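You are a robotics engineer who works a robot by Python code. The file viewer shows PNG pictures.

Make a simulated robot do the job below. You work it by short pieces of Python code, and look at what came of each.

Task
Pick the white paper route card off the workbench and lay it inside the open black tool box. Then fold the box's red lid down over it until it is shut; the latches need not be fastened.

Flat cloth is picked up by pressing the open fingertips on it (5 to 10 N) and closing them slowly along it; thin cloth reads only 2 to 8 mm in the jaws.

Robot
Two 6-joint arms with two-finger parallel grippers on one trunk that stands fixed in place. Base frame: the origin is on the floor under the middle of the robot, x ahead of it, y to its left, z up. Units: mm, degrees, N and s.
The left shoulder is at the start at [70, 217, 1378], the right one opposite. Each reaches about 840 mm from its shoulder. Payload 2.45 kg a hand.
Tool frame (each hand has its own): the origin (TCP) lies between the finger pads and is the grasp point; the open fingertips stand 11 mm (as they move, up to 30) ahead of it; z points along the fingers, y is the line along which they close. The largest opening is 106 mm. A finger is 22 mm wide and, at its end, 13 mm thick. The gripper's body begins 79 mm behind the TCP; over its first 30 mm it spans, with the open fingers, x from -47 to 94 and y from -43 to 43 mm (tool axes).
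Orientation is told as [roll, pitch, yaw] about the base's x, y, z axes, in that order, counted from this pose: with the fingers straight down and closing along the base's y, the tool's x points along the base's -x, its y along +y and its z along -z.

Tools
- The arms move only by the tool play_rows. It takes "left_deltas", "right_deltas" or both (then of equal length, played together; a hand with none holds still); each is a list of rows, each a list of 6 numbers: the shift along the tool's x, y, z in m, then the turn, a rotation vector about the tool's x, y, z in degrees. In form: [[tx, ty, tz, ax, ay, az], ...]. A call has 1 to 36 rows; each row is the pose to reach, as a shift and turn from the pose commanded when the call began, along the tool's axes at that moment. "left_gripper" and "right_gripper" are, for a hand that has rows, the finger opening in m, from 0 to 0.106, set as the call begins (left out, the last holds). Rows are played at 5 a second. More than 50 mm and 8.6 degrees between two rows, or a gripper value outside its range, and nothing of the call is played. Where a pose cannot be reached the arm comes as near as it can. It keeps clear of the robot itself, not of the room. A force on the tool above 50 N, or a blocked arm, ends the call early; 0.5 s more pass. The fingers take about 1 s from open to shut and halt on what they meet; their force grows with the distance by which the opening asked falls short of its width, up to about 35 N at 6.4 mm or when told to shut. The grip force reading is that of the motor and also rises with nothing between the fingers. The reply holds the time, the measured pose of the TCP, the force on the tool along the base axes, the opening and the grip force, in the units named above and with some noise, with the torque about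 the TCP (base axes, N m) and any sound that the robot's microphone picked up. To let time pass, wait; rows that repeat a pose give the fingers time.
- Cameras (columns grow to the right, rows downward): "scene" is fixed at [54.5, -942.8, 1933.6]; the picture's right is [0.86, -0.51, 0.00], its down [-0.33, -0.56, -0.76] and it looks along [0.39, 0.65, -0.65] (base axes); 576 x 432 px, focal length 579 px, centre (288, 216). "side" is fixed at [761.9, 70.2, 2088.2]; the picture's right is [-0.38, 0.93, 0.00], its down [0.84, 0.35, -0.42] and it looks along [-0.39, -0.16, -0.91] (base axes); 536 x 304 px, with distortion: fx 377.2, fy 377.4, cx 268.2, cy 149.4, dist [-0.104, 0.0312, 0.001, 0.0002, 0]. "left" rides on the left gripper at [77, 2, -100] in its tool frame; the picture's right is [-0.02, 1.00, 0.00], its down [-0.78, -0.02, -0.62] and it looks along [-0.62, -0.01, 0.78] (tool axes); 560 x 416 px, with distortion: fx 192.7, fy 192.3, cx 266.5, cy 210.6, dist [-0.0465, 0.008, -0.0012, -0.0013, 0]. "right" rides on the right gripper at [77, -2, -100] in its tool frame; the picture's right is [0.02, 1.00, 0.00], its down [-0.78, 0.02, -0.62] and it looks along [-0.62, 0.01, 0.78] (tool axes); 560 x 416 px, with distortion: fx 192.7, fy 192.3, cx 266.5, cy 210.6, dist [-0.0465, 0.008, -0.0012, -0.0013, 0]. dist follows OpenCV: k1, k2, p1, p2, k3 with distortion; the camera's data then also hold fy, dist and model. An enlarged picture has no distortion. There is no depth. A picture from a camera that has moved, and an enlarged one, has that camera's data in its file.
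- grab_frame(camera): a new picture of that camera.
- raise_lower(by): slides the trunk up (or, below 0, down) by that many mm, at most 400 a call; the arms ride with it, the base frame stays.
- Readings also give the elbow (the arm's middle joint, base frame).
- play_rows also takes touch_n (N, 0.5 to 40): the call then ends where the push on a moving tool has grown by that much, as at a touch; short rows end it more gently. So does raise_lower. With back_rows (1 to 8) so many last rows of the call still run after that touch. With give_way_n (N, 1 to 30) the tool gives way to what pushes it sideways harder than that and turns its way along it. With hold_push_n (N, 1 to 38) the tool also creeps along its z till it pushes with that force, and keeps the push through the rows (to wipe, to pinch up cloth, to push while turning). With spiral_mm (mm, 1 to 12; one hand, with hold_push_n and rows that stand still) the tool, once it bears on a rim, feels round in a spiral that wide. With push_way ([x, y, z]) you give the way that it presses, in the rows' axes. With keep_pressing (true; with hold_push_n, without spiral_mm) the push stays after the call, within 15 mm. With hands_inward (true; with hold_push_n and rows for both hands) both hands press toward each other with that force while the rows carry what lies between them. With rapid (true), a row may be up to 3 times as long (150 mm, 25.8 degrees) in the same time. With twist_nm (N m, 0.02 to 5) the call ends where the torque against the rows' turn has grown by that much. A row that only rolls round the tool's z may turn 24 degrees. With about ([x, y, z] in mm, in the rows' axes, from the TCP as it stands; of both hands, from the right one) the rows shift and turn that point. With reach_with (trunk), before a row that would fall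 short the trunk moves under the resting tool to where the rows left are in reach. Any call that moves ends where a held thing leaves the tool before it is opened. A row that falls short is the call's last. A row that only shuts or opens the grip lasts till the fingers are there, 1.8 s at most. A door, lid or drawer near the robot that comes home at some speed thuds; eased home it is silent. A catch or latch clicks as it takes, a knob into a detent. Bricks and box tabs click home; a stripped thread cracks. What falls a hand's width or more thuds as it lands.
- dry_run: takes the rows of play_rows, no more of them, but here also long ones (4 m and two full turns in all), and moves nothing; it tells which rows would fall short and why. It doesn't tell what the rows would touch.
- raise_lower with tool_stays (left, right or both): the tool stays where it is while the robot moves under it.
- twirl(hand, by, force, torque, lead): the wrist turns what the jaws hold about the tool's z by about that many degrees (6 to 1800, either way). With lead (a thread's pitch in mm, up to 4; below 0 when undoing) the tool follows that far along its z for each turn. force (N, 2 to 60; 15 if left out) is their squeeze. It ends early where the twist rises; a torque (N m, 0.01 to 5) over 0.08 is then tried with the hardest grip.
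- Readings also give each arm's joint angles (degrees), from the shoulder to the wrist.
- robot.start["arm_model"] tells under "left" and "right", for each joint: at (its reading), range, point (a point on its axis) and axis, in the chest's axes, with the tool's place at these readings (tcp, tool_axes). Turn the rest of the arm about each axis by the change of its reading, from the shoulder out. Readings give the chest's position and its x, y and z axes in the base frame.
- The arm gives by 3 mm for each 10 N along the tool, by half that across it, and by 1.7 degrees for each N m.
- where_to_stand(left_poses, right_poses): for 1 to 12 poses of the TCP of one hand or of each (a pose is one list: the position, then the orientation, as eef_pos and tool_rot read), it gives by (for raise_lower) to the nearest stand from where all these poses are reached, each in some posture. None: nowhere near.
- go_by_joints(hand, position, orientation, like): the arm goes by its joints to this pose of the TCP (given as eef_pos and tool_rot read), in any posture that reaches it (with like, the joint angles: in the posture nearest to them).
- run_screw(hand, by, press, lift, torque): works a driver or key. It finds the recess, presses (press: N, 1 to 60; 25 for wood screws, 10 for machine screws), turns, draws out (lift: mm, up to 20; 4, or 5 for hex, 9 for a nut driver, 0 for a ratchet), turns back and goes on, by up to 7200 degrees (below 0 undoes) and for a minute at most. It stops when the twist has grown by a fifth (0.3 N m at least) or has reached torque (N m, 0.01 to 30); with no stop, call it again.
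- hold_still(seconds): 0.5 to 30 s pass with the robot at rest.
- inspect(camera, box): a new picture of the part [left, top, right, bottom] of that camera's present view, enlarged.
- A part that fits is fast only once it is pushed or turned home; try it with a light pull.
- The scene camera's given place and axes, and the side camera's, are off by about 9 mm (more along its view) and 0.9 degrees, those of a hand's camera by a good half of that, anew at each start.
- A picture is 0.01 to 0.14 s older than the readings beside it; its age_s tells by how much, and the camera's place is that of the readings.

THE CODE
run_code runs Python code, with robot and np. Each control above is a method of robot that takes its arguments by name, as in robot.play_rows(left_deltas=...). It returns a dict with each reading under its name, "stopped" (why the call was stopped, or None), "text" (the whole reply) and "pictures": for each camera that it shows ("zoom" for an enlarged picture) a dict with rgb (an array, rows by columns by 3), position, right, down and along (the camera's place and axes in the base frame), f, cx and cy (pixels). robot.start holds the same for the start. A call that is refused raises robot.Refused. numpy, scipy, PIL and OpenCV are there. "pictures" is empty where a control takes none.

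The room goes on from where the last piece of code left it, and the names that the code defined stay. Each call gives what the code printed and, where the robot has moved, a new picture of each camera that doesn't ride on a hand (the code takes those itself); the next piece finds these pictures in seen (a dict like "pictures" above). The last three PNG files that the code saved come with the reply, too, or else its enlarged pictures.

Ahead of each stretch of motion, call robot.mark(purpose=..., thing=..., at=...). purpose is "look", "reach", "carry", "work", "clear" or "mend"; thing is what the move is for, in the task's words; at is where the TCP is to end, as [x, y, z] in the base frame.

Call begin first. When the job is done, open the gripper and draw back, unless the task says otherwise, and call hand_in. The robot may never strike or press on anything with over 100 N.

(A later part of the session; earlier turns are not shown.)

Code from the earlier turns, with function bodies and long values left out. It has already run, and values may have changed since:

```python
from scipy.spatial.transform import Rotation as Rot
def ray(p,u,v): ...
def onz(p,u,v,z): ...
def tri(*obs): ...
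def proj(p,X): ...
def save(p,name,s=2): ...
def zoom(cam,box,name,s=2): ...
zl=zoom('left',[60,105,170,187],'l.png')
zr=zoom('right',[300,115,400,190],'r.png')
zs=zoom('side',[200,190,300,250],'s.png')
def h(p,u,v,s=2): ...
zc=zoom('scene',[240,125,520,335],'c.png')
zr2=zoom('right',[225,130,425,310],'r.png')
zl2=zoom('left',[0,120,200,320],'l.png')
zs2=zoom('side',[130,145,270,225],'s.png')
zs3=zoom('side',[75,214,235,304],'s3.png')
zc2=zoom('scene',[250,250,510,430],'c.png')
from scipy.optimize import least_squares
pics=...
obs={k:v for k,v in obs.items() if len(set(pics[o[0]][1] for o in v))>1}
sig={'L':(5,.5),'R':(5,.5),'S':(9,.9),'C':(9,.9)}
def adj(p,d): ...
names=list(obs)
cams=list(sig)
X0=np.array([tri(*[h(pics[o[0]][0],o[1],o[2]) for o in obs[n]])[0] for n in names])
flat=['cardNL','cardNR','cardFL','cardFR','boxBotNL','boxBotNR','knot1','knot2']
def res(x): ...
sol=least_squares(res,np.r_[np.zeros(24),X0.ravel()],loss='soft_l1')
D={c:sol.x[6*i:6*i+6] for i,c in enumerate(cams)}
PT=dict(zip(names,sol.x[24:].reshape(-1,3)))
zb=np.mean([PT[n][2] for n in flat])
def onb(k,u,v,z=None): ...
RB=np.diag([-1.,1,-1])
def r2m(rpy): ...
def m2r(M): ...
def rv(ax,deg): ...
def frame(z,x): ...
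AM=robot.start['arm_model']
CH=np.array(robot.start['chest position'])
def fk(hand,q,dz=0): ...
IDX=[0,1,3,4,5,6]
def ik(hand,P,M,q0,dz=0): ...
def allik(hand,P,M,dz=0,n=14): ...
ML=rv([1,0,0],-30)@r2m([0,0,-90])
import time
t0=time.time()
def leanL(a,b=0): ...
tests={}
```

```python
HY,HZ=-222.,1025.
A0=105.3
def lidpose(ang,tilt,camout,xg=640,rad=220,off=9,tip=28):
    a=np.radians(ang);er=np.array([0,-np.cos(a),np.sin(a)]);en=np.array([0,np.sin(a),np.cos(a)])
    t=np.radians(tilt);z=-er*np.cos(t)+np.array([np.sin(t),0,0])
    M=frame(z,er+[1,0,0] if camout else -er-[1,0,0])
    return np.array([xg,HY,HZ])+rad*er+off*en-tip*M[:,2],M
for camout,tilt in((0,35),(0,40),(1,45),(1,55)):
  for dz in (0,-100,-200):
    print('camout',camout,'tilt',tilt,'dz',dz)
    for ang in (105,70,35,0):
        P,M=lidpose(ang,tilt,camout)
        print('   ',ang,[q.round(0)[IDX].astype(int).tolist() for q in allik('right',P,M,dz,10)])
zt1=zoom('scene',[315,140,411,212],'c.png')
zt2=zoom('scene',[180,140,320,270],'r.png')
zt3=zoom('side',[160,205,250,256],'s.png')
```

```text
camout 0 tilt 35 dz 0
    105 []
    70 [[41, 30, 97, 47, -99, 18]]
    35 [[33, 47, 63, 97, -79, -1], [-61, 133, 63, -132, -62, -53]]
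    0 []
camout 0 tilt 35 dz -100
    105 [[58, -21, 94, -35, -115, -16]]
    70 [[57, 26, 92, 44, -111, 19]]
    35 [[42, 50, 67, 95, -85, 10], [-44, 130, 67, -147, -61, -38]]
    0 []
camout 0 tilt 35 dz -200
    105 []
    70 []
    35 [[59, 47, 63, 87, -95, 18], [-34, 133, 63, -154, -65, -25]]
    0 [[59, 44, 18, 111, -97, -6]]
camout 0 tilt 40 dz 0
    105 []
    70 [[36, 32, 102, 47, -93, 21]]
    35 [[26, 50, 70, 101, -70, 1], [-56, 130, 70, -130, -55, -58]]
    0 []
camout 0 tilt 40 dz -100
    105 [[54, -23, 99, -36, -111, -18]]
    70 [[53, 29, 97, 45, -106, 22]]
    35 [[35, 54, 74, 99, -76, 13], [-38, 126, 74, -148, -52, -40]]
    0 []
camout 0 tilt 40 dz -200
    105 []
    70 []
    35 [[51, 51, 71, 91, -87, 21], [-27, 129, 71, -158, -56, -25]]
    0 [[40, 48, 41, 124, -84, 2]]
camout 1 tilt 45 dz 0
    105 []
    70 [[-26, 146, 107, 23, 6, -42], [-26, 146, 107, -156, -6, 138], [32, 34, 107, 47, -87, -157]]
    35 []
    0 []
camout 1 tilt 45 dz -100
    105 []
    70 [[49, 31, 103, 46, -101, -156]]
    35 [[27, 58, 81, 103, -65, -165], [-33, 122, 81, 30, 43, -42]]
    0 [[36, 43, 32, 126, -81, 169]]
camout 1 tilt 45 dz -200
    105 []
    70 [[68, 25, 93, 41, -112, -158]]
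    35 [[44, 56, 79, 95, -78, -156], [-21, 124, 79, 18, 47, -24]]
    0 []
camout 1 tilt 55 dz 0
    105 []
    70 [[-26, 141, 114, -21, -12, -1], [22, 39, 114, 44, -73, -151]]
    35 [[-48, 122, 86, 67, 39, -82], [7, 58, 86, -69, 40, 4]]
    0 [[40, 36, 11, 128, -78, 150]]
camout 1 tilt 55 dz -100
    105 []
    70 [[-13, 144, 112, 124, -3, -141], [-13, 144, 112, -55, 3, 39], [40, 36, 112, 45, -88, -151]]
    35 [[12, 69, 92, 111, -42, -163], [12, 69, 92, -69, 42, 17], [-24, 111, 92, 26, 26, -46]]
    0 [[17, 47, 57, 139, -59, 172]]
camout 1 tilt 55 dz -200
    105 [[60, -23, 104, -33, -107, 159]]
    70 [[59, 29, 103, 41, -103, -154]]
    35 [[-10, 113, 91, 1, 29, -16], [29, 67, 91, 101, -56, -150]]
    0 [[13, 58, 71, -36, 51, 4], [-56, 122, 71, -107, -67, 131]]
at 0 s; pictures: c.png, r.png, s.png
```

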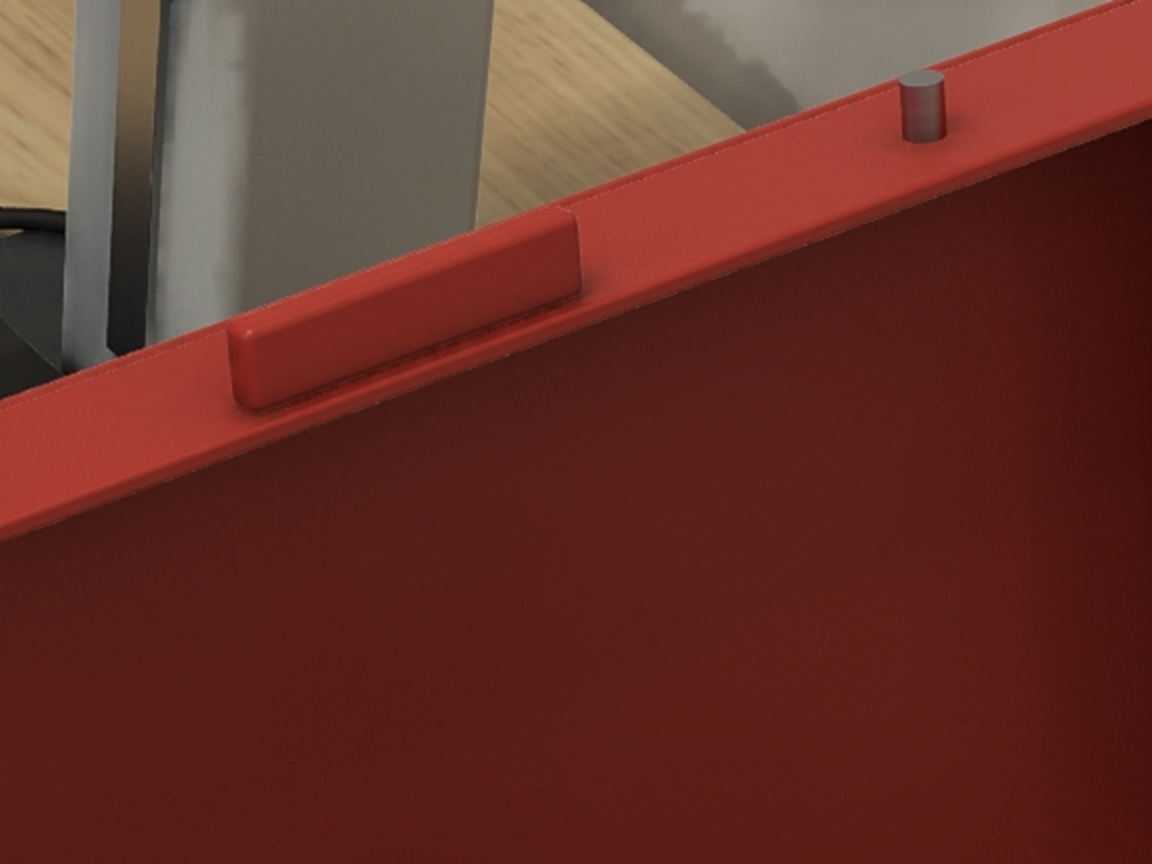

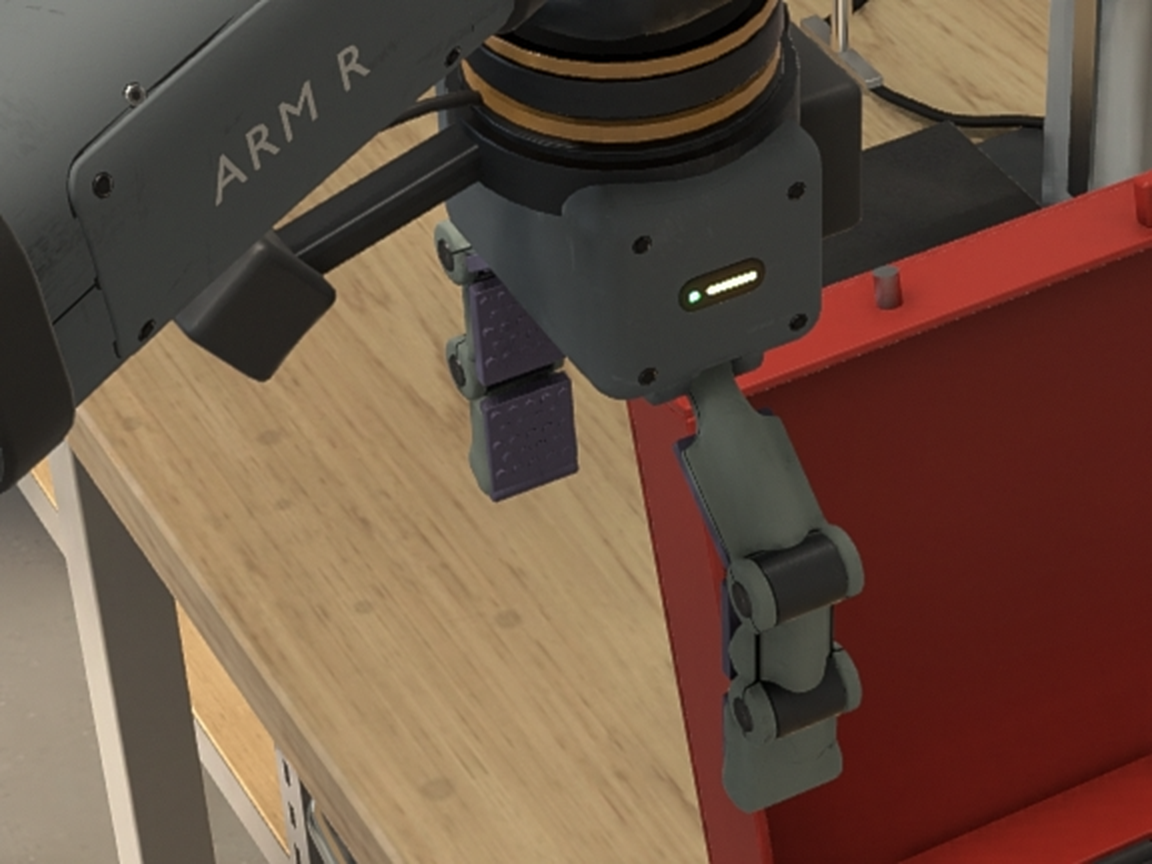

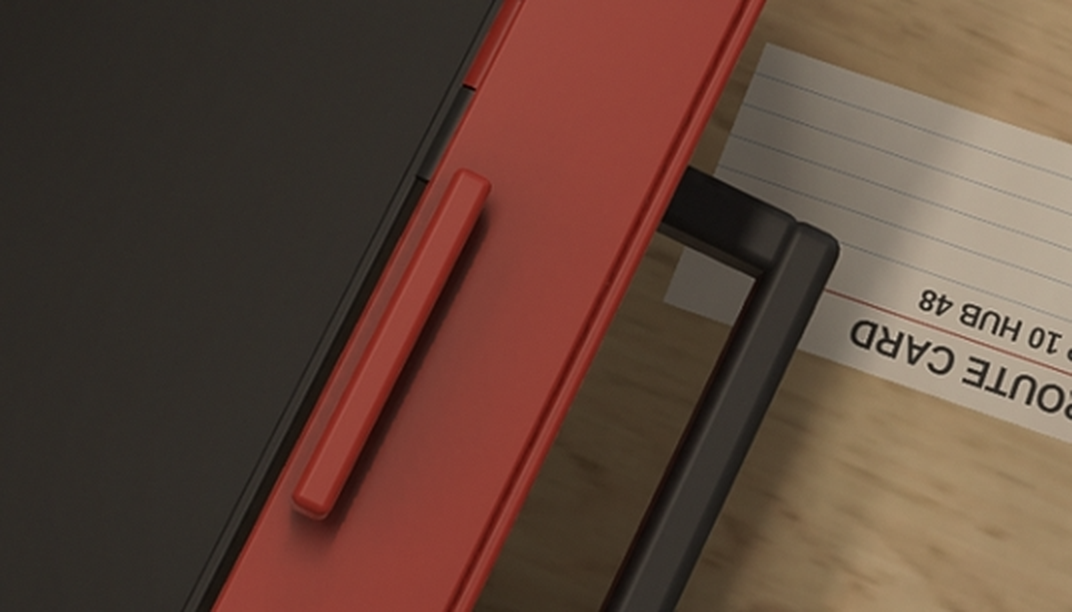

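```python
def boxd(P,lo,hi):
    d=np.maximum(np.array(lo)-P,P-np.array(hi));return np.linalg.norm(np.maximum(d,0),axis=1)+np.minimum(d.max(1),0)
ZB=900.
def obst(P,ang=A0):
    a=np.radians(ang);er=np.array([0,-np.cos(a),np.sin(a)]);en=np.array([0,np.sin(a),np.cos(a)])
    Q=P-[0,HY,HZ];Lc=np.stack([Q[:,0],Q@er,Q@en],1)
    return {'bench':boxd(P,[427,-1500,ZB-40],[1100,600,ZB]),
     'wallN':boxd(P,[461,-433,ZB],[464,-224,ZB+122]),'wallF':boxd(P,[857,-433,ZB],[861,-224,ZB+122]),
     'wallR':boxd(P,[461,-433,ZB],[861,-429,ZB+122]),'wallL':boxd(P,[461,-228,ZB],[861,-224,ZB+122]),
     'lid':boxd(Lc,[461,2,-3],[861,211,43]),'handle':boxd(Lc,[582,98,43],[740,116,90]),
     'pin':boxd(Lc,[537,210,14],[546,223,23]),'latch':boxd(P,[475,-460,ZB+85],[550,-433,ZB+118]),
     'gauge':boxd(P,[643,-53,ZB],[950,260,ZB+60]),'gaugecol':boxd(P,[720,60,ZB],[950,200,ZB+350])}
def toolsph(gap,tip=28):
    s=[]
    for sg in(-1,1):
        for x in(-5,5):
            s+=[[x,sg*(gap/2+6.5),tip-6.5,6.5],[x,sg*(gap/2+7),tip-18,7],[x,sg*(gap/2+14),tip-32,10],[x,sg*(gap/2+14),tip-65,11],[x,sg*(gap/4+18),tip-88,11]]
    for x in(-32,-5,22):
        for y in(-25,0,25):
            for z in(-94,-120):s.append([x,y,z,17])
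    s+=[[0,0,-145,35],[0,0,-170,35],[0,0,-217,48],[84,0,-106,20],[60,0,-122,10]]
    return np.array(s,float)
def clear(P,M,gap=0,q=None,dz=0,ang=A0,extra=None,skip=(),hand='right'):
    s=toolsph(gap)
    if extra is not None:s=np.r_[s,extra]
    C=P+s[:,:3]@M.T;r=s[:,3]
    if q is not None:
        pts=fk(hand,q,dz)[2]
        arm=np.r_[np.linspace(pts[1],pts[3],6),np.linspace(pts[3],pts[4],3),np.linspace(pts[4],pts[5],7)]
        C=np.r_[C,arm];r=np.r_[r,[60]*6,[55]*3,[45]*7]
    o={k:(v-r).min() for k,v in obst(C,ang).items() if k not in skip}
    k=min(o,key=o.get);return k,round(float(o[k]),1)
def slideM(beta,yaw): return r2m([0,-beta,yaw])
qg=np.array([20,-10,0,80,0,-60,0.])
for dz in (0,80):
 for beta,yaw,x,y,z in [(30,0,558,-98,0),(35,5,558,-98,0),(35,5,558,-98,40),(35,10,558,-98,0),(35,10,558,-98,40),(38,12,558,-100,0),(38,12,558,-100,30),(35,10,455,-110,0),(38,12,455,-110,0),(35,20,450,-110,70),(35,20,400,-150,130)]:
    M=slideM(beta,yaw);P=np.array([x,y,ZB+z+6])-28*M[:,2];q,e=ik('right',P,M,qg,dz)
    print(dz,beta,yaw,x,y,z,q[IDX].round(0),round(e,1),clear(P,M,20,q,dz,skip=('bench',)),fk('right',q,dz)[2][3].round(0))
 for yaw in (15,25,35):
    c,s=np.cos(np.radians(yaw)),np.sin(np.radians(yaw));M=frame([c,s,0],[-s,c,0]);P=np.array([417,-130,ZB])-28*M[:,2]
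    print('pinch',yaw,[(q.round(0)[IDX].tolist(),fk('right',q,dz)[2][3].round(0).tolist()) for q in allik('right',P,M,dz,16)])
```

```text
0 30 0 558 -98 0 [  2. -23.  95. -22. -67.  -2.] 1.1 ('lid', 9.9) [ 113. -100. 1106.]
0 35 5 558 -98 0 [ -1. -22.  98. -17. -61.  -9.] 0.0 ('lid', 13.0) [  94. -105. 1101.]
0 35 5 558 -98 40 [ -0. -23. 103. -17. -68. -11.] 6.6 ('lid', 2.7) [ 100. -100. 1104.]
0 35 10 558 -98 0 [ -1. -19.  98. -11. -63. -14.] 0.0 ('lid', 4.0) [  96. -117. 1097.]
0 35 10 558 -98 40 [ -0. -22. 104. -13. -69. -16.] 0.0 ('lid', -1.6) [ 100. -104. 1102.]
0 38 12 558 -100 0 [ -3. -18.  99.  -7. -59. -17.] 0.0 ('lid', 8.3) [  87. -125. 1094.]
0 38 12 558 -100 30 [ -2. -20. 104.  -9. -64. -18.] 0.0 ('lid', 4.4) [  89. -115. 1097.]
0 35 10 455 -110 0 [-21. -23. 117.  -7. -61. -24.] 10.2 ('lid', 39.3) [  -1. -100. 1112.]
0 38 12 455 -110 0 [-23. -23. 117.  -4. -57. -27.] 5.2 ('lid', 42.2) [ -11. -100. 1115.]
0 35 20 450 -110 70 [-19. -23. 128.  -2. -78. -34.] 8.9 ('lid', 27.6) [  11. -100. 1109.]
0 35 20 400 -150 130 [-24. -20. 144.   0. -89. -33.] 5.4 ('lid', 48.9) [ -14. -115. 1110.]
pinch 15 [([-33.0, -4.0, 87.0, 152.0, -38.0, -70.0], [-64.0, -197.0, 1112.0]), ([-33.0, -4.0, 87.0, -28.0, 38.0, 110.0], [-64.0, -196.0, 1112.0])]
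pinch 25 [([-31.0, 3.0, 86.0, 143.0, -42.0, -58.0], [-54.0, -231.0, 1107.0]), ([-30.0, 3.0, 86.0, -37.0, 42.0, 122.0], [-54.0, -231.0, 1107.0])]
pinch 35 [([-27.0, 9.0, 83.0, 136.0, -48.0, -48.0], [-36.0, -261.0, 1102.0]), ([-27.0, 9.0, 83.0, -44.0, 48.0, 132.0], [-36.0, -261.0, 1102.0])]
80 30 0 558 -98 0 [  4. -18.  80. -20. -54.   4.] 0.0 ('lid', 9.9) [ 118. -124. 1178.]
80 35 5 558 -98 0 [  0. -17.  83. -15. -48.  -4.] 0.0 ('lid', 13.0) [ 102. -131. 1173.]
80 35 5 558 -98 40 [ -1. -19.  91. -15. -55.  -6.] 0.0 ('lid', 6.0) [  96. -119. 1176.]
80 35 10 558 -98 0 [  0. -15.  83.  -9. -49. -11.] 0.0 ('lid', 4.0) [ 103. -140. 1171.]
80 35 10 558 -98 40 [ -1. -17.  91. -10. -56. -12.] 0.0 ('lid', -1.6) [  97. -129. 1173.]
80 38 12 558 -100 0 [ -1. -14.  84.  -5. -46. -15.] 0.0 ('lid', 8.3) [  95. -146. 1168.]
80 38 12 558 -100 30 [ -2. -15.  90.  -6. -51. -16.] 0.0 ('lid', 4.4) [  89. -139. 1170.]
80 35 10 455 -110 0 [-20. -18. 102.  -7. -48. -19.] 0.0 ('lid', 39.3) [   2. -122. 1182.]
80 38 12 455 -110 0 [-21. -17. 102.  -2. -44. -22.] 0.0 ('lid', 42.2) [  -5. -130. 1182.]
80 35 20 450 -110 70 [-21. -19. 116.   0. -63. -32.] 0.0 ('lid', 27.6) [  -4. -121. 1184.]
80 35 20 400 -150 130 [-30. -11. 134.   6. -72. -29.] 0.0 ('lid', 48.9) [ -50. -159. 1190.]
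pinch 15 [([-20.0, -3.0, 59.0, -20.0, 52.0, 100.0], [-1.0, -202.0, 1168.0]), ([-20.0, -3.0, 59.0, 160.0, -52.0, -80.0], [-1.0, -202.0, 1168.0])]
pinch 25 [([-18.0, 2.0, 58.0, 150.0, -55.0, -69.0], [10.0, -227.0, 1165.0]), ([-18.0, 2.0, 58.0, -30.0, 55.0, 111.0], [10.0, -227.0, 1165.0])]
pinch 35 [([-14.0, 6.0, 54.0, 141.0, -60.0, -61.0], [30.0, -248.0, 1163.0])]
at 0 s; pictures: none, as the robot has not moved
```

```python
def PO(P,M): return [float(v) for v in P]+[float(v) for v in m2r(M)]
def tipP(T,M,tip=28): return np.array(T,float)-tip*M[:,2]
def pinchM(yaw):
    c,s=np.cos(np.radians(yaw)),np.sin(np.radians(yaw));return frame([c,s,0],[-s,c,0])
for nm,T,M in [('s0',[558,-92,906],slideM(38,3)),('s0up',[558,-92,935],slideM(38,3)),('s1',[455,-110,906],slideM(38,3)),('s1b',[455,-110,906],slideM(38,15)),('pinch',[417,-130,900],pinchM(30)),('pinch2',[417,-70,900],pinchM(30))]:
    print(nm,robot.where_to_stand(right_poses=[PO(tipP(T,M),M)])['text'])
for nm,T,M in [('L0',[558,-100,906],slideM(35,-90)),('L0up',[558,-100,960],slideM(35,-90)),('L1',[455,-100,906],slideM(35,-90)),('L1b',[455,-50,906],slideM(35,-90))]:
    print(nm,robot.where_to_stand(left_poses=[PO(tipP(T,M),M)])['text'])
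```

```text
s0 by: None
s0up by: None
s1 by: None
s1b by: None
pinch by: 0.0
pinch2 by: 0.0
L0 by: None
L0up by: None
L1 by: None
L1b by: None
at 0 s; pictures: scene, side
```

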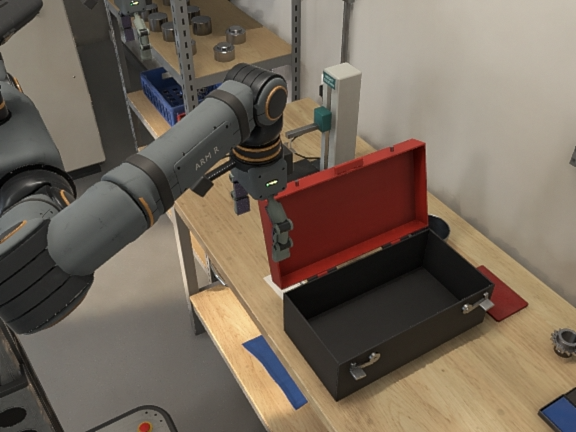

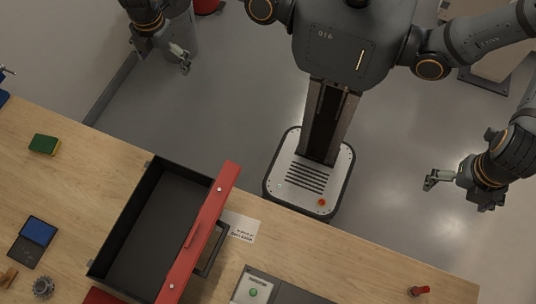

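```python
t0=time.time()
def wts(hand,P,M):
    r=robot.where_to_stand(**{hand+'_poses':[PO(P,M)]});return r.get('by')
for hand,lst in (('right',[(40,15),(40,30),(40,45),(55,10),(55,20),(55,30),(70,10),(70,20)]),('left',[(40,-90),(50,-90),(60,-90),(70,-90),(55,-110),(60,-70)])):
  for beta,yaw in lst:
    for T in ([558,-85,906],[455,-110 if hand=='right' else -30,906]):
        M=slideM(beta,yaw);P=tipP(T,M);by=wts(hand,P,M)
        q,e=ik(hand,P,M,qg if hand=='right' else [30,-15,0,50,25,-70,-80],by or 0)
        print(hand,beta,yaw,T,'by',by,q[IDX].round(0),round(e,1))
print(time.time()-t0)
```

```text
right 40 15 [558, -85, 906] by None [ -4. -19.  99.  -5. -57. -21.] 0.0
right 40 15 [455, -110, 906] by None [-25. -22. 117.  -1. -56. -31.] 0.0
right 40 30 [558, -85, 906] by None [ -1. -11.  97.  11. -63. -35.] 0.0
right 40 30 [455, -110, 906] by 0.0 [-21.  -9. 116.  16. -63. -39.] 0.0
right 40 45 [558, -85, 906] by 0.0 [  4.  -4.  93.  26. -69. -49.] 0.0
right 40 45 [455, -110, 906] by 0.0 [-16.   1. 113.  30. -69. -48.] 0.0
right 55 10 [558, -85, 906] by None [-12. -20.  98.  -0. -33. -24.] 0.0
right 55 10 [455, -110, 906] by None [-33. -22. 114.  13. -31. -39.] 0.0
right 55 20 [558, -85, 906] by None [-10. -13.  98.  17. -39. -37.] 0.0
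right 55 20 [455, -110, 906] by None [-30. -11. 114.  25. -37. -44.] 0.0
right 55 30 [558, -85, 906] by 0.0 [ -7.  -6.  97.  31. -45. -47.] 0.0
right 55 30 [455, -110, 906] by 0.0 [-27.  -2. 113.  37. -42. -50.] 0.0
right 70 10 [558, -85, 906] by None [-15. -17.  91.  40. -12. -60.] 0.0
right 70 10 [455, -110, 906] by None [-34. -16. 105.  72. -14. -90.] 0.0
right 70 20 [558, -85, 906] by 0.0 [-13.  -9.  91.  56. -21. -71.] 0.0
right 70 20 [455, -110, 906] by 0.0 [-32.  -7. 105.  72. -21. -85.] 0.0
left 40 -90 [558, -85, 906] by None [ 31. -16.  52.  26. -80. -86.] 0.0
left 40 -90 [455, -30, 906] by None [  6. -15.  88.  25. -93. -87.] 0.0
left 50 -90 [558, -85, 906] by None [ 32. -12.  48.  40. -77. -92.] 0.0
left 50 -90 [455, -30, 906] by 0.0 [  6. -10.  84.  41. -90. -89.] 0.0
left 60 -90 [558, -85, 906] by -300.0 [  39.  -15.   85.   50. -105.  -59.] 0.0
left 60 -90 [455, -30, 906] by -100.0 [  6.  -7.  96.  54. -97. -80.] 0.0
left 70 -90 [558, -85, 906] by -300.0 [ 35. -12.  84.  61. -99. -62.] 0.0
left 70 -90 [455, -30, 906] by -100.0 [  6.  -3.  90.  67. -92. -84.] 0.0
left 55 -110 [558, -85, 906] by -300.0 [  55.  -13.   59.   52. -114.  -75.] 0.0
left 55 -110 [455, -30, 906] by -100.0 [  21.   -9.   80.   48. -111.  -91.] 0.0
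left 60 -70 [558, -85, 906] by -600.0 [  75.  -17.   86.   45. -111.  -19.] 0.0
left 60 -70 [455, -30, 906] by 0.0 [ -7.  -9.  93.  51. -71. -84.] 0.0
1.6700782775878906
at 0 s; pictures: scene, side
```

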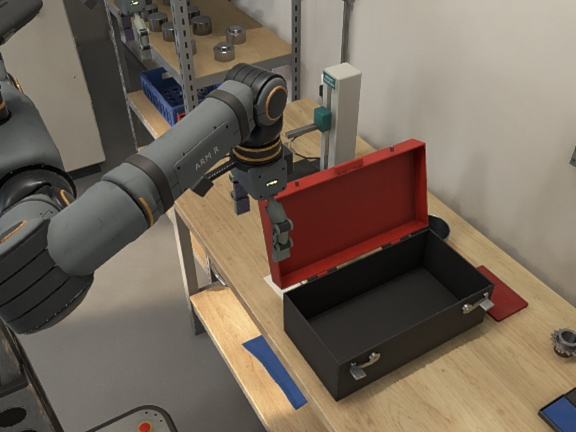

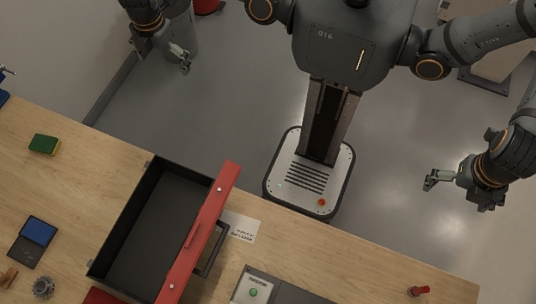

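```python
zf1=zoom('right',[140,165,235,236],'r.png')
zf2=zoom('scene',[215,170,311,265],'c.png')
zf3=zoom('side',[400,145,500,215],'s.png')
for beta,yaw in [(50,32),(55,28),(55,32),(58,27),(60,26),(60,30)]:
  for roll in (-90,-135,180):
    for T in ([545,-78,908],):
        M=slideM(beta,yaw)@rv([0,0,1],-roll);P=tipP(T,M);by=wts('right',P,M)
        q,e=ik('right',P,M,[-7,-6,0,97,31,-45,-47-roll if roll<0 else 133],by or 0)
        print(beta,yaw,roll,M[:,0].round(2),'by',by,q[IDX].round(0),clear(P,M,0,q,0,skip=('bench',)),clear(P+[0,0,20],M,0,None,0,skip=('bench',)))
```

```text
50 32 -90 [-0.53  0.85 -0.  ] by 0.0 [ -7.  -8. 100.  24. -52.  46.] ('lid', 2.3) ('lid', -4.7)
50 32 -135 [0.01 0.84 0.54] by 0.0 [ -7.  -8. 100.  24. -52.  91.] ('lid', 0.3) ('lid', -12.2)
50 32 180 [0.55 0.34 0.77] by 0.0 [ -7.  -8. 100.  24. -52. 136.] ('lid', 6.1) ('lid', 0.4)
55 28 -90 [-0.47  0.88 -0.  ] by 0.0 [-11.  -9. 100.  27. -44.  44.] ('lid', 6.3) ('lid', 1.0)
55 28 -135 [0.03 0.81 0.58] by 0.0 [-11.  -9. 100.  27. -44.  89.] ('lid', 11.7) ('lid', -4.5)
55 28 180 [0.51 0.27 0.82] by 0.0 [-11.  -9. 100.  27. -44. 134.] ('lid', 12.1) ('lid', 6.9)
55 32 -90 [-0.53  0.85 -0.  ] by 0.0 [ -9.  -7.  99.  32. -46.  41.] ('lid', 1.2) ('lid', -5.9)
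55 32 -135 [-0.03  0.81  0.58] by 0.0 [ -9.  -7.  99.  32. -46.  86.] ('lid', 9.5) ('lid', -9.9)
55 32 180 [0.49 0.3  0.82] by 0.0 [ -9.  -7.  99.  32. -46. 131.] ('lid', 6.6) ('lid', 1.3)
58 27 -90 [-0.45  0.89 -0.  ] by 0.0 [-12.  -9.  99.  31. -39.  41.] ('lid', 6.9) ('lid', 1.6)
58 27 -135 [0.01 0.8  0.6 ] by 0.0 [-12.  -9.  99.  31. -39.  86.] ('lid', 19.0) ('lid', 2.5)
58 27 180 [0.47 0.24 0.85] by 0.0 [-12.  -9.  99.  31. -39. 131.] ('lid', 13.5) ('lid', 8.3)
60 26 -90 [-0.44  0.9  -0.  ] by 0.0 [-13.  -9.  98.  33. -36.  39.] ('lid', 9.2) ('lid', 3.5)
60 26 -135 [0.01 0.79 0.61] by 0.0 [-13.  -9.  98.  33. -36.  84.] ('lid', 22.8) ('lid', 8.3)
60 26 180 [0.45 0.22 0.87] by 0.0 [-13.  -9.  98.  33. -36. 129.] ('lid', 16.3) ('lid', 10.7)
60 30 -90 [-0.5   0.87 -0.  ] by 0.0 [-11.  -6.  97.  38. -39.  36.] ('lid', 3.3) ('lid', -3.3)
60 30 -135 [-0.05  0.79  0.61] by 0.0 [-11.  -6.  97.  38. -39.  81.] ('lid', 16.1) ('lid', 3.1)
60 30 180 [0.43 0.25 0.87] by 0.0 [-11.  -7.  97.  38. -39. 126.] ('lid', 9.6) ('lid', 3.2)
at 0 s; pictures: scene, side, r.png, c.png, s.png
```

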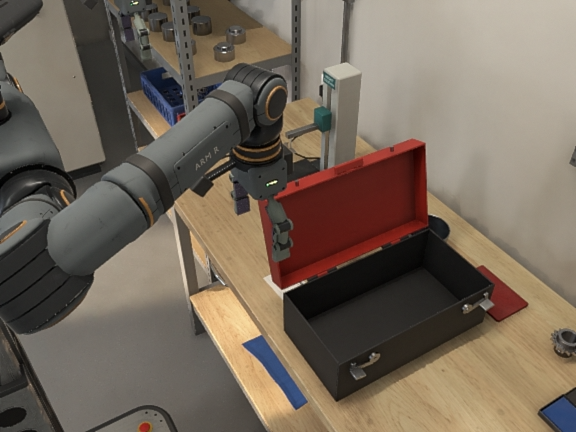

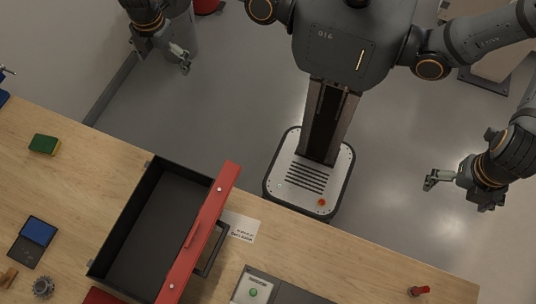

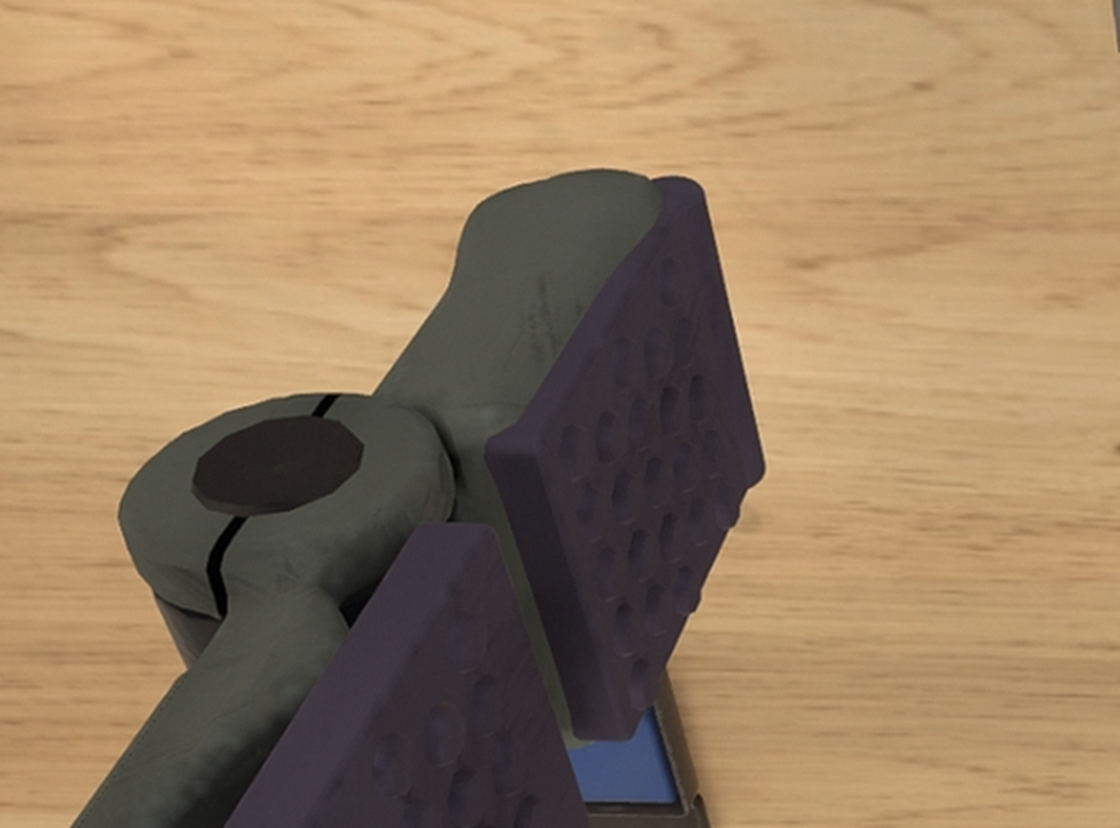

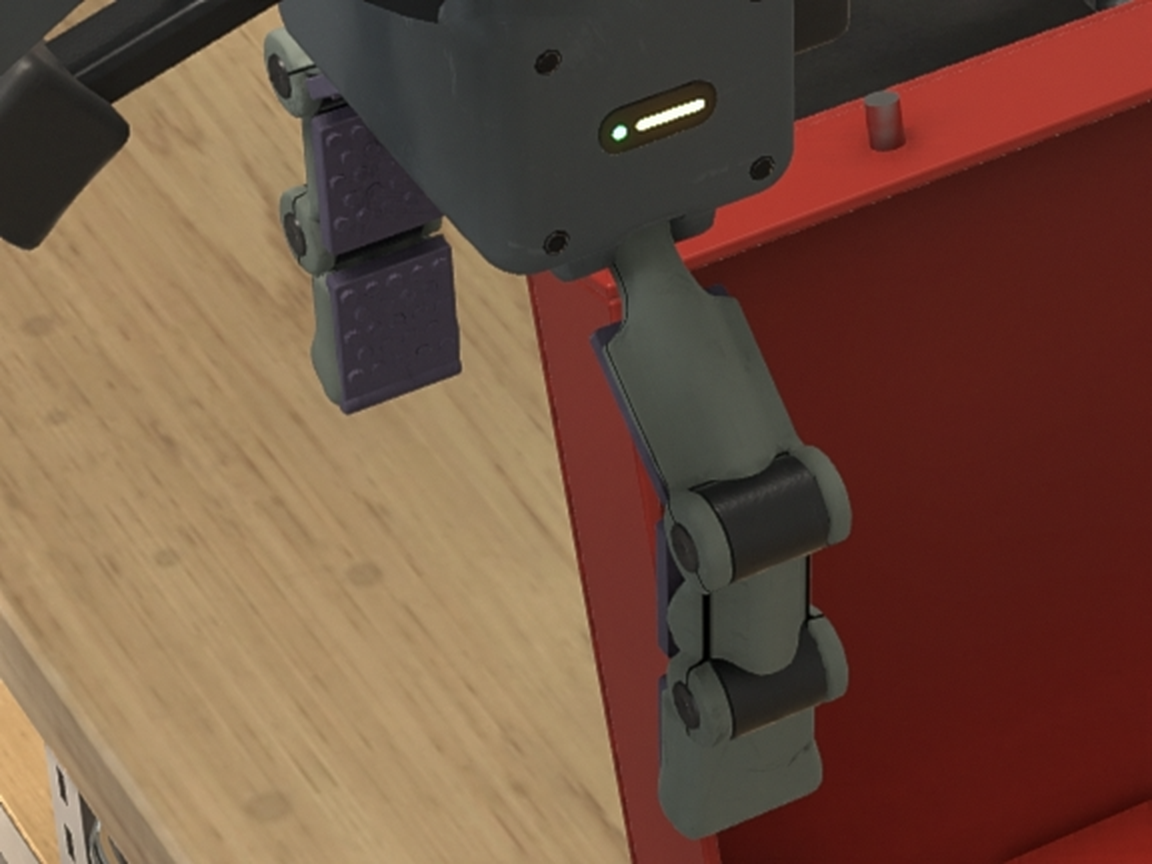

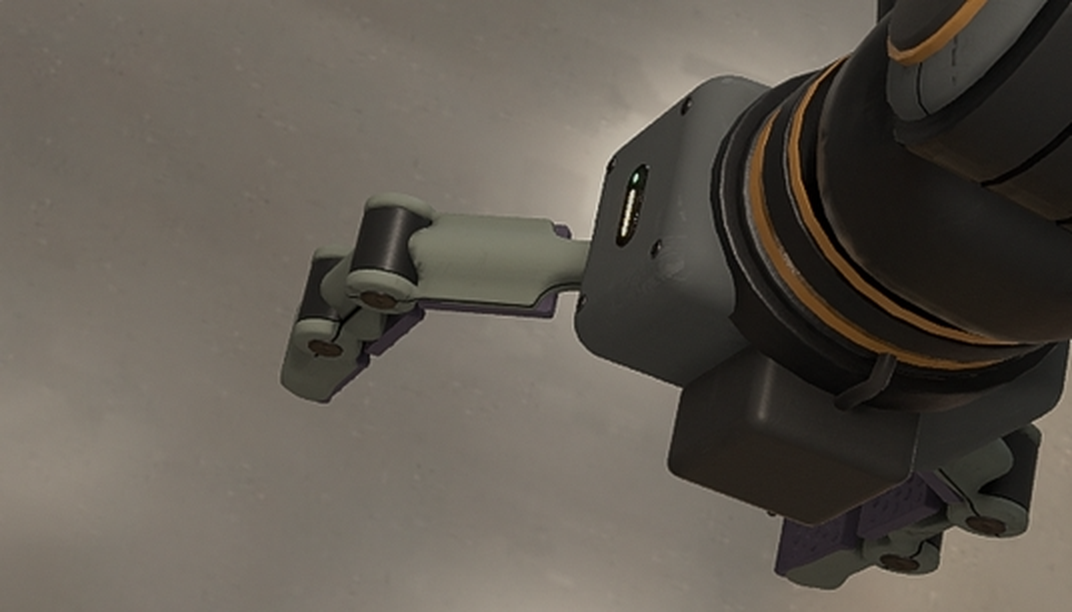

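```python
def toolsph(gap,tip=None):
    tip=28-17*(gap/106)**2 if tip is None else tip
    s=[]
    for sg in(-1,1):
        for x in(-5,5):
            s+=[[x,sg*(gap/2+6.5),tip-6.5,6.5],[x,sg*(gap/2+7),tip-18,7],[x,sg*(gap/2+13),tip-30,9],[x,sg*(gap/2+13),tip-58,10],[x,sg*(gap/4+18),-55,11]]
    for x in(-12,12):
        for y in(-31,-10,10,31):
            for z in(-91,-108,-125):s.append([x,y,z,14])
    for y in(-8,8):
        for z in(-105,-125):s.append([-35,y,z,14])
    s+=[[0,0,-145,35],[0,0,-170,35],[0,0,-217,48],[84,0,-106,20],[60,0,-122,10]]
    return np.array(s,float)
def upM(beta,yaw): return slideM(beta,yaw)@rv([0,0,1],180)
for beta,yaw in [(48,34),(50,32),(52,31),(55,29),(58,27)]:
    for T in ([548,-78,909],[548,-78,929],[500,-95,940],[445,-100,909]):
        M=upM(beta,yaw);P=tipP(T,M);by=wts('right',P,M)
        q,e=ik('right',P,M,[-7,-6,0,97,31,-45,133],0)
        print(beta,yaw,T,'by',by,q[IDX].round(1),clear(P,M,0,q,0,skip=('bench',)))
qs=np.array(robot.start['right_joint angles'])
for T in ([385,-150,975],[400,-170,985],[370,-190,1000]):
    M=upM(55,32);P=tipP(T,M);q,e=ik('right',P,M,[-7,-6,0,97,31,-45,133],0);print(T,q.round(0),wts('right',P,M))
    for s in np.linspace(0,1,11):
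        qq=qs+(q-qs)*s;p,R,pts=fk('right',qq);print('   ',p.round(0),R[:,2].round(2),clear(p,R,106,qq),pts[3].round(0))
```

```text
48 34 [548, -78, 909] by 0.0 [ -5.3  -7.6  99.   23.7 -55.7 135.9] ('lid', -2.0)
48 34 [548, -78, 929] by 0.0 [ -5.3  -8.2 102.4  22.3 -59.  137.4] ('lid', -7.9)
48 34 [500, -95, 940] by 0.0 [-14.5  -5.7 113.2  24.7 -60.7 137.9] ('lid', 0.7)
48 34 [445, -100, 909] by 0.0 [-25.3  -4.6 116.2  28.6 -53.9 133.3] ('lid', 46.7)
50 32 [548, -78, 909] by 0.0 [ -6.9  -8.2  99.3  24.1 -52.2 136. ] ('lid', 2.8)
50 32 [548, -78, 929] by 0.0 [ -6.9  -8.8 102.9  22.5 -55.5 137.6] ('lid', -5.1)
50 32 [500, -95, 940] by 0.0 [-16.2  -6.4 113.5  25.  -57.  137.9] ('lid', 5.1)
50 32 [445, -100, 909] by 0.0 [-26.8  -5.3 116.1  29.5 -50.2 132.7] ('lid', 50.3)
52 31 [548, -78, 909] by 0.0 [ -8.   -8.2  99.2  25.7 -49.3 135.1] ('lid', 3.3)
52 31 [548, -78, 929] by 0.0 [ -8.2  -8.8 102.9  24.  -52.5 136.9] ('lid', -2.2)
52 31 [500, -95, 940] by 0.0 [-17.4  -6.4 113.4  26.5 -53.8 137.1] ('lid', 8.3)
52 31 [445, -100, 909] by 0.0 [-27.9  -5.3 115.6  31.6 -46.9 131.4] ('lid', 53.6)
55 29 [548, -78, 909] by 0.0 [ -9.8  -8.6  99.   27.8 -44.4 133.8] ('lid', 5.7)
55 29 [548, -78, 929] by 0.0 [-10.1  -9.3 102.8  25.8 -47.6 135.8] ('lid', 0.0)
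55 29 [500, -95, 940] by 0.0 [-19.4  -7.  113.1  28.4 -48.8 135.7] ('lid', 14.3)
55 29 [445, -100, 909] by 0.0 [-29.6  -5.8 114.8  34.7 -41.9 128.9] ('lid', 59.6)
58 27 [548, -78, 909] by 0.0 [-11.4  -9.1  98.5  30.4 -39.5 131.8] ('lid', 11.5)
58 27 [548, -78, 929] by 0.0 [-11.8  -9.9 102.4  27.9 -42.6 134.1] ('lid', 4.7)
58 27 [500, -95, 940] by 0.0 [-21.2  -7.7 112.5  30.6 -43.7 133.7] ('lid', 20.4)
58 27 [445, -100, 909] by 0.0 [-31.1  -6.5 113.7  38.6 -37.  125.4] ('lid', 66.2)
[385, -150, 975] [-44.  24.   0. 133.  40. -35. 152.] 0.0
    [ 340. -370. 1374.] [ 0. -0. -1.] ('lid', 223.8) [  39. -473. 1527.]
    [ 375. -362. 1312.] [ 0.04  0.06 -1.  ] ('lid', 166.5) [  69. -495. 1487.]
    [ 400. -344. 1249.] [ 0.07  0.14 -0.99] ('lid', 121.7) [  90. -508. 1439.]
    [ 415. -319. 1189.] [ 0.12  0.23 -0.97] ('lid', 82.0) [ 100. -514. 1386.]
    [ 421. -289. 1136.] [ 0.17  0.32 -0.93] ('lid', 46.1) [  98. -511. 1333.]
    [ 420. -257. 1090.] [ 0.23  0.41 -0.88] ('lid', 15.6) [  84. -499. 1282.]
    [ 414. -225. 1054.] [ 0.31  0.49 -0.82] ('lid', -8.9) [  59. -480. 1237.]
    [ 404. -198. 1028.] [ 0.4   0.53 -0.75] ('lid', -6.0) [  26. -453. 1201.]
    [ 393. -177. 1010.] [ 0.5   0.54 -0.68] ('lid', 7.9) [ -13. -419. 1175.]
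    [ 380. -165.  998.] [ 0.6   0.51 -0.62] ('lid', 28.8) [ -55. -380. 1162.]
    [ 366. -162.  991.] [ 0.69  0.43 -0.57] ('wallN', 53.7) [ -96. -336. 1160.]
[400, -170, 985] [-42.  36.   0. 133.  40. -31. 164.] 0.0
    [ 340. -370. 1374.] [ 0. -0. -1.] ('lid', 223.8) [  39. -473. 1527.]
    [ 376. -365. 1316.] [ 0.05  0.04 -1.  ] ('lid', 169.7) [  67. -492. 1493.]
    [ 403. -351. 1257.] [ 0.09  0.1  -0.99] ('lid', 128.5) [  88. -506. 1451.]
    [ 421. -331. 1201.] [ 0.15  0.17 -0.97] ('lid', 95.7) [  99. -513. 1406.]
    [ 431. -307. 1149.] [ 0.21  0.25 -0.94] ('lid', 67.8) [  99. -513. 1359.]
    [ 433. -279. 1104.] [ 0.27  0.33 -0.9 ] ('lid', 42.8) [  90. -508. 1313.]
    [ 429. -251. 1067.] [ 0.35  0.4  -0.85] ('lid', 22.1) [  71. -496. 1271.]
    [ 421. -226. 1039.] [ 0.43  0.45 -0.78] ('lid', 6.6) [  44. -478. 1235.]
    [ 409. -205. 1019.] [ 0.52  0.48 -0.71] ('lid', -3.2) [  10. -454. 1207.]
    [ 396. -190. 1007.] [ 0.61  0.47 -0.64] ('wallN', 11.7) [ -28. -426. 1188.]
    [ 381. -182. 1001.] [ 0.69  0.43 -0.57] ('wallN', 36.9) [ -68. -392. 1180.]
[370, -190, 1000] [-48.  43.   0. 134.  34. -23. 172.] 0.0
    [ 340. -370. 1374.] [ 0. -0. -1.] ('lid', 223.8) [  39. -473. 1527.]
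    [ 378. -367. 1314.] [ 0.05  0.03 -1.  ] ('lid', 168.9) [  68. -491. 1496.]
    [ 406. -355. 1253.] [ 0.1   0.07 -0.99] ('lid', 129.6) [  88. -504. 1458.]
    [ 424. -337. 1194.] [ 0.16  0.14 -0.98] ('lid', 99.1) [  99. -512. 1416.]
    [ 432. -313. 1141.] [ 0.23  0.21 -0.95] ('lid', 72.7) [ 100. -514. 1372.]
    [ 432. -286. 1094.] [ 0.3   0.29 -0.91] ('lid', 48.6) [  90. -511. 1330.]
    [ 425. -259. 1057.] [ 0.37  0.36 -0.86] ('lid', 28.4) [  71. -502. 1291.]
    [ 413. -234. 1029.] [ 0.45  0.42 -0.79] ('lid', 13.1) [  43. -489. 1258.]
    [ 397. -212. 1011.] [ 0.53  0.45 -0.72] ('wallN', 6.7) [   8. -470. 1233.]
    [ 379. -196. 1002.] [ 0.62  0.46 -0.64] ('wallN', 29.2) [ -31. -447. 1217.]
    [ 359. -185. 1000.] [ 0.7   0.44 -0.56] ('wallN', 58.3) [ -72. -420. 1211.]
at 0 s; pictures: scene, side
```

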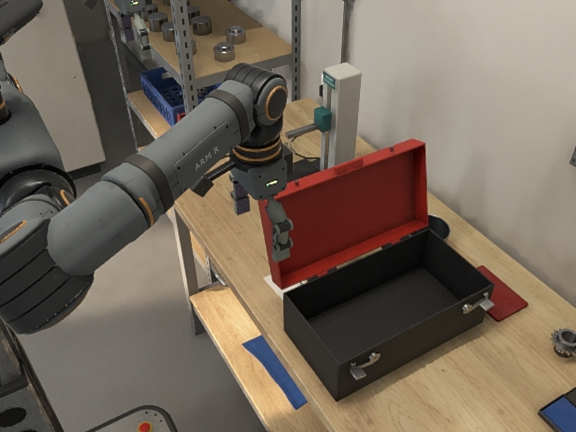

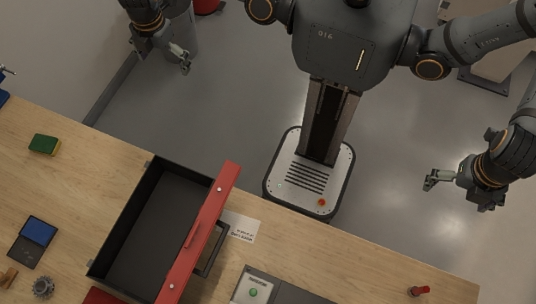

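```python
from scipy.interpolate import CubicSpline,PchipInterpolator
from scipy.spatial.transform import RotationSpline
def path(keys,step=30,dstep=7,ease=True,n=None):
    "smooth path through key poses [(P,M)]; gives poses after the first"
    P=np.array([k[0] for k in keys],float);Rs=Rot.from_matrix([k[1] for k in keys])
    seg=np.maximum(np.linalg.norm(np.diff(P,axis=0),axis=1)/step,np.degrees((Rs[1:]*Rs[:-1].inv()).magnitude())/dstep)
    t=np.r_[0,np.cumsum(np.maximum(seg,1e-3))];cp=PchipInterpolator(t,P);cr=RotationSpline(t,Rs)
    tt=np.linspace(0,t[-1],400);PP=cp(tt);RR=cr(tt)
    c=np.r_[0,np.cumsum(np.maximum(np.linalg.norm(np.diff(PP,axis=0),axis=1)/step,np.degrees((RR[1:]*RR[:-1].inv()).magnitude())/dstep)+1e-9)]
    if n is None:n=int(np.ceil(c[-1]+(1.5 if ease else 0)))
    w=np.ones(n)
    if ease and n>=4:w[0]=.5;w[1]=.85;w[-1]=.4;w[-2]=.75
    s=np.cumsum(w)/w.sum()*c[-1];ts=np.interp(s,c,tt)
    return [(cp(x),cr(x).as_matrix()) for x in ts]
def track(poses,q,gap=0,dz=0,show=True,**kw):
    for P,M in poses:
        q,e=ik('right',P,M,q,dz)
        if show:print('  ',P.round(0),q[IDX].round(0),'err',round(e,1),clear(P,M,gap,q,dz,**kw))
    return q
for P,b,yw in (([340,-250,985],50,25),([335,-230,965],55,25),([345,-200,960],60,25)):
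    M=upM(b,yw);P=np.array(P,float);q,e=ik('right',P,M,[-30,20,0,120,31,-45,133],0);print(P,q.round(0),e,wts('right',P,M))
    for s in np.linspace(0,1,11)[3:]:
        qq=qs+(q-qs)*s;p,R,pts=fk('right',qq);print('   ',p.round(0),clear(p,R,106,qq))
    M2=upM(62,25)
    track(path([(P,M),(tipP([450,-115,932],M2),M2),(tipP([543,-76,922],M2),M2)]),q,8)
```

```text
[ 340. -250.  985.] [-48.  44.   0. 126.  36. -19. 172.] 47.71199561157877 -600.0
    [ 436. -347. 1198.] ('lid', 112.0)
    [ 447. -330. 1142.] ('lid', 92.2)
    [ 450. -310. 1091.] ('wallN', 65.0)
    [ 443. -289. 1047.] ('wallN', 51.5)
    [ 430. -270. 1011.] ('wallN', 14.5)
    [ 410. -253.  983.] ('wallN', -6.3)
    [ 385. -239.  963.] ('wallN', 26.0)
    [ 356. -228.  951.] ('bench', 54.4)
   [ 344. -238.  981.] [-48.  39. 128.  32. -22. 172.] err 35.7 ('bench', 85.1)
   [ 353. -217.  974.] [-48.  35. 130.  29. -24. 172.] err 13.7 ('bench', 74.0)
   [ 366. -194.  966.] [-46.  26. 129.  34. -27. 161.] err 0.0 ('bench', 59.8)
   [ 381. -172.  959.] [-42.  14. 126.  40. -30. 145.] err 0.0 ('bench', 45.2)
   [ 398. -151.  953.] [-38.   5. 122.  42. -32. 135.] err 0.0 ('bench', 32.4)
   [ 418. -133.  947.] [-34.  -1. 118.  43. -33. 128.] err 0.0 ('bench', 26.1)
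   [ 440. -117.  943.] [-30.  -5. 114.  42. -34. 125.] err 0.0 ('bench', 22.0)
   [ 464. -105.  939.] [-25.  -8. 110.  39. -35. 125.] err 0.0 ('bench', 18.6)
   [490. -95. 937.] [-20. -10. 106.  36. -35. 126.] err 0.0 ('bench', 16.0)
   [510. -89. 936.] [-16. -10. 103.  34. -35. 128.] err 0.0 ('bench', 14.7)
   [521. -86. 935.] [-14. -11. 101.  34. -35. 128.] err 0.0 ('bench', 14.2)
[ 335. -230.  965.] [-53.  39.   0. 126.  32. -13. 172.] 17.56380879870223 0.0
    [ 439. -343. 1188.] ('lid', 105.5)
    [ 449. -323. 1130.] ('lid', 83.4)
    [ 449. -301. 1079.] ('wallN', 57.6)
    [ 440. -279. 1035.] ('wallN', 41.1)
    [ 423. -259. 1001.] ('wallN', 3.0)
    [ 400. -243.  976.] ('wallN', 5.2)
    [ 372. -230.  960.] ('wallN', 41.2)
    [ 340. -221.  953.] ('bench', 69.5)
   [ 342. -218.  963.] [-52.  37. 128.  30. -16. 172.] err 6.2 ('bench', 75.3)
   [ 355. -197.  959.] [-48.  27. 127.  38. -21. 157.] err 0.0 ('bench', 62.6)
   [ 372. -175.  955.] [-44.  15. 125.  43. -26. 142.] err 0.0 ('bench', 47.1)
   [ 392. -154.  951.] [-40.   6. 122.  45. -30. 133.] err 0.0 ('bench', 33.1)
   [ 413. -135.  947.] [-35.  -0. 118.  44. -32. 128.] err 0.0 ('bench', 26.2)
   [ 437. -120.  944.] [-31.  -5. 115.  42. -34. 126.] err 0.0 ('bench', 22.9)
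   [ 462. -106.  941.] [-26.  -8. 111.  39. -35. 125.] err 0.0 ('bench', 19.8)
   [489. -96. 938.] [-21. -10. 106.  36. -35. 127.] err 0.0 ('bench', 17.0)
   [509. -89. 936.] [-17. -10. 103.  34. -35. 128.] err 0.0 ('bench', 15.1)
   [521. -86. 935.] [-14. -11. 101.  34. -35. 128.] err 0.0 ('bench', 14.2)
[ 345. -200.  960.] [-51.  29.   0. 127.  46. -14. 150.] 7.439977021223991e-13 0.0
    [ 432. -320. 1186.] ('lid', 81.7)
    [ 440. -293. 1130.] ('lid', 52.5)
    [ 439. -265. 1080.] ('lid', 28.0)
    [ 430. -240. 1040.] ('lid', 9.9)
    [ 416. -220. 1008.] ('lid', -1.0)
    [ 396. -206.  985.] ('wallN', 8.1)
    [ 373. -200.  969.] ('wallN', 39.5)
    [ 345. -200.  960.] ('bench', 70.6)
   [ 354. -189.  958.] [-49.  23. 126.  48. -18. 143.] err 0.0 ('bench', 62.5)
   [ 370. -171.  955.] [-44.  14. 124.  49. -24. 135.] err 0.0 ('bench', 48.3)
   [ 391. -152.  951.] [-40.   6. 121.  47. -29. 130.] err 0.0 ('bench', 33.4)
   [ 413. -135.  947.] [-35.  -0. 118.  45. -32. 127.] err 0.0 ('bench', 26.2)
   [ 438. -120.  944.] [-31.  -5. 115.  42. -34. 126.] err 0.0 ('bench', 22.9)
   [ 463. -107.  941.] [-26.  -8. 111.  39. -35. 126.] err 0.0 ('bench', 19.8)
   [489. -96. 938.] [-20. -10. 106.  36. -35. 127.] err 0.0 ('bench', 17.0)
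   [510. -89. 936.] [-17. -10. 103.  34. -35. 128.] err 0.0 ('bench', 15.1)
   [521. -86. 935.] [-14. -11. 101.  34. -35. 128.] err 0.0 ('bench', 14.2)
at 0 s; pictures: scene, side
```

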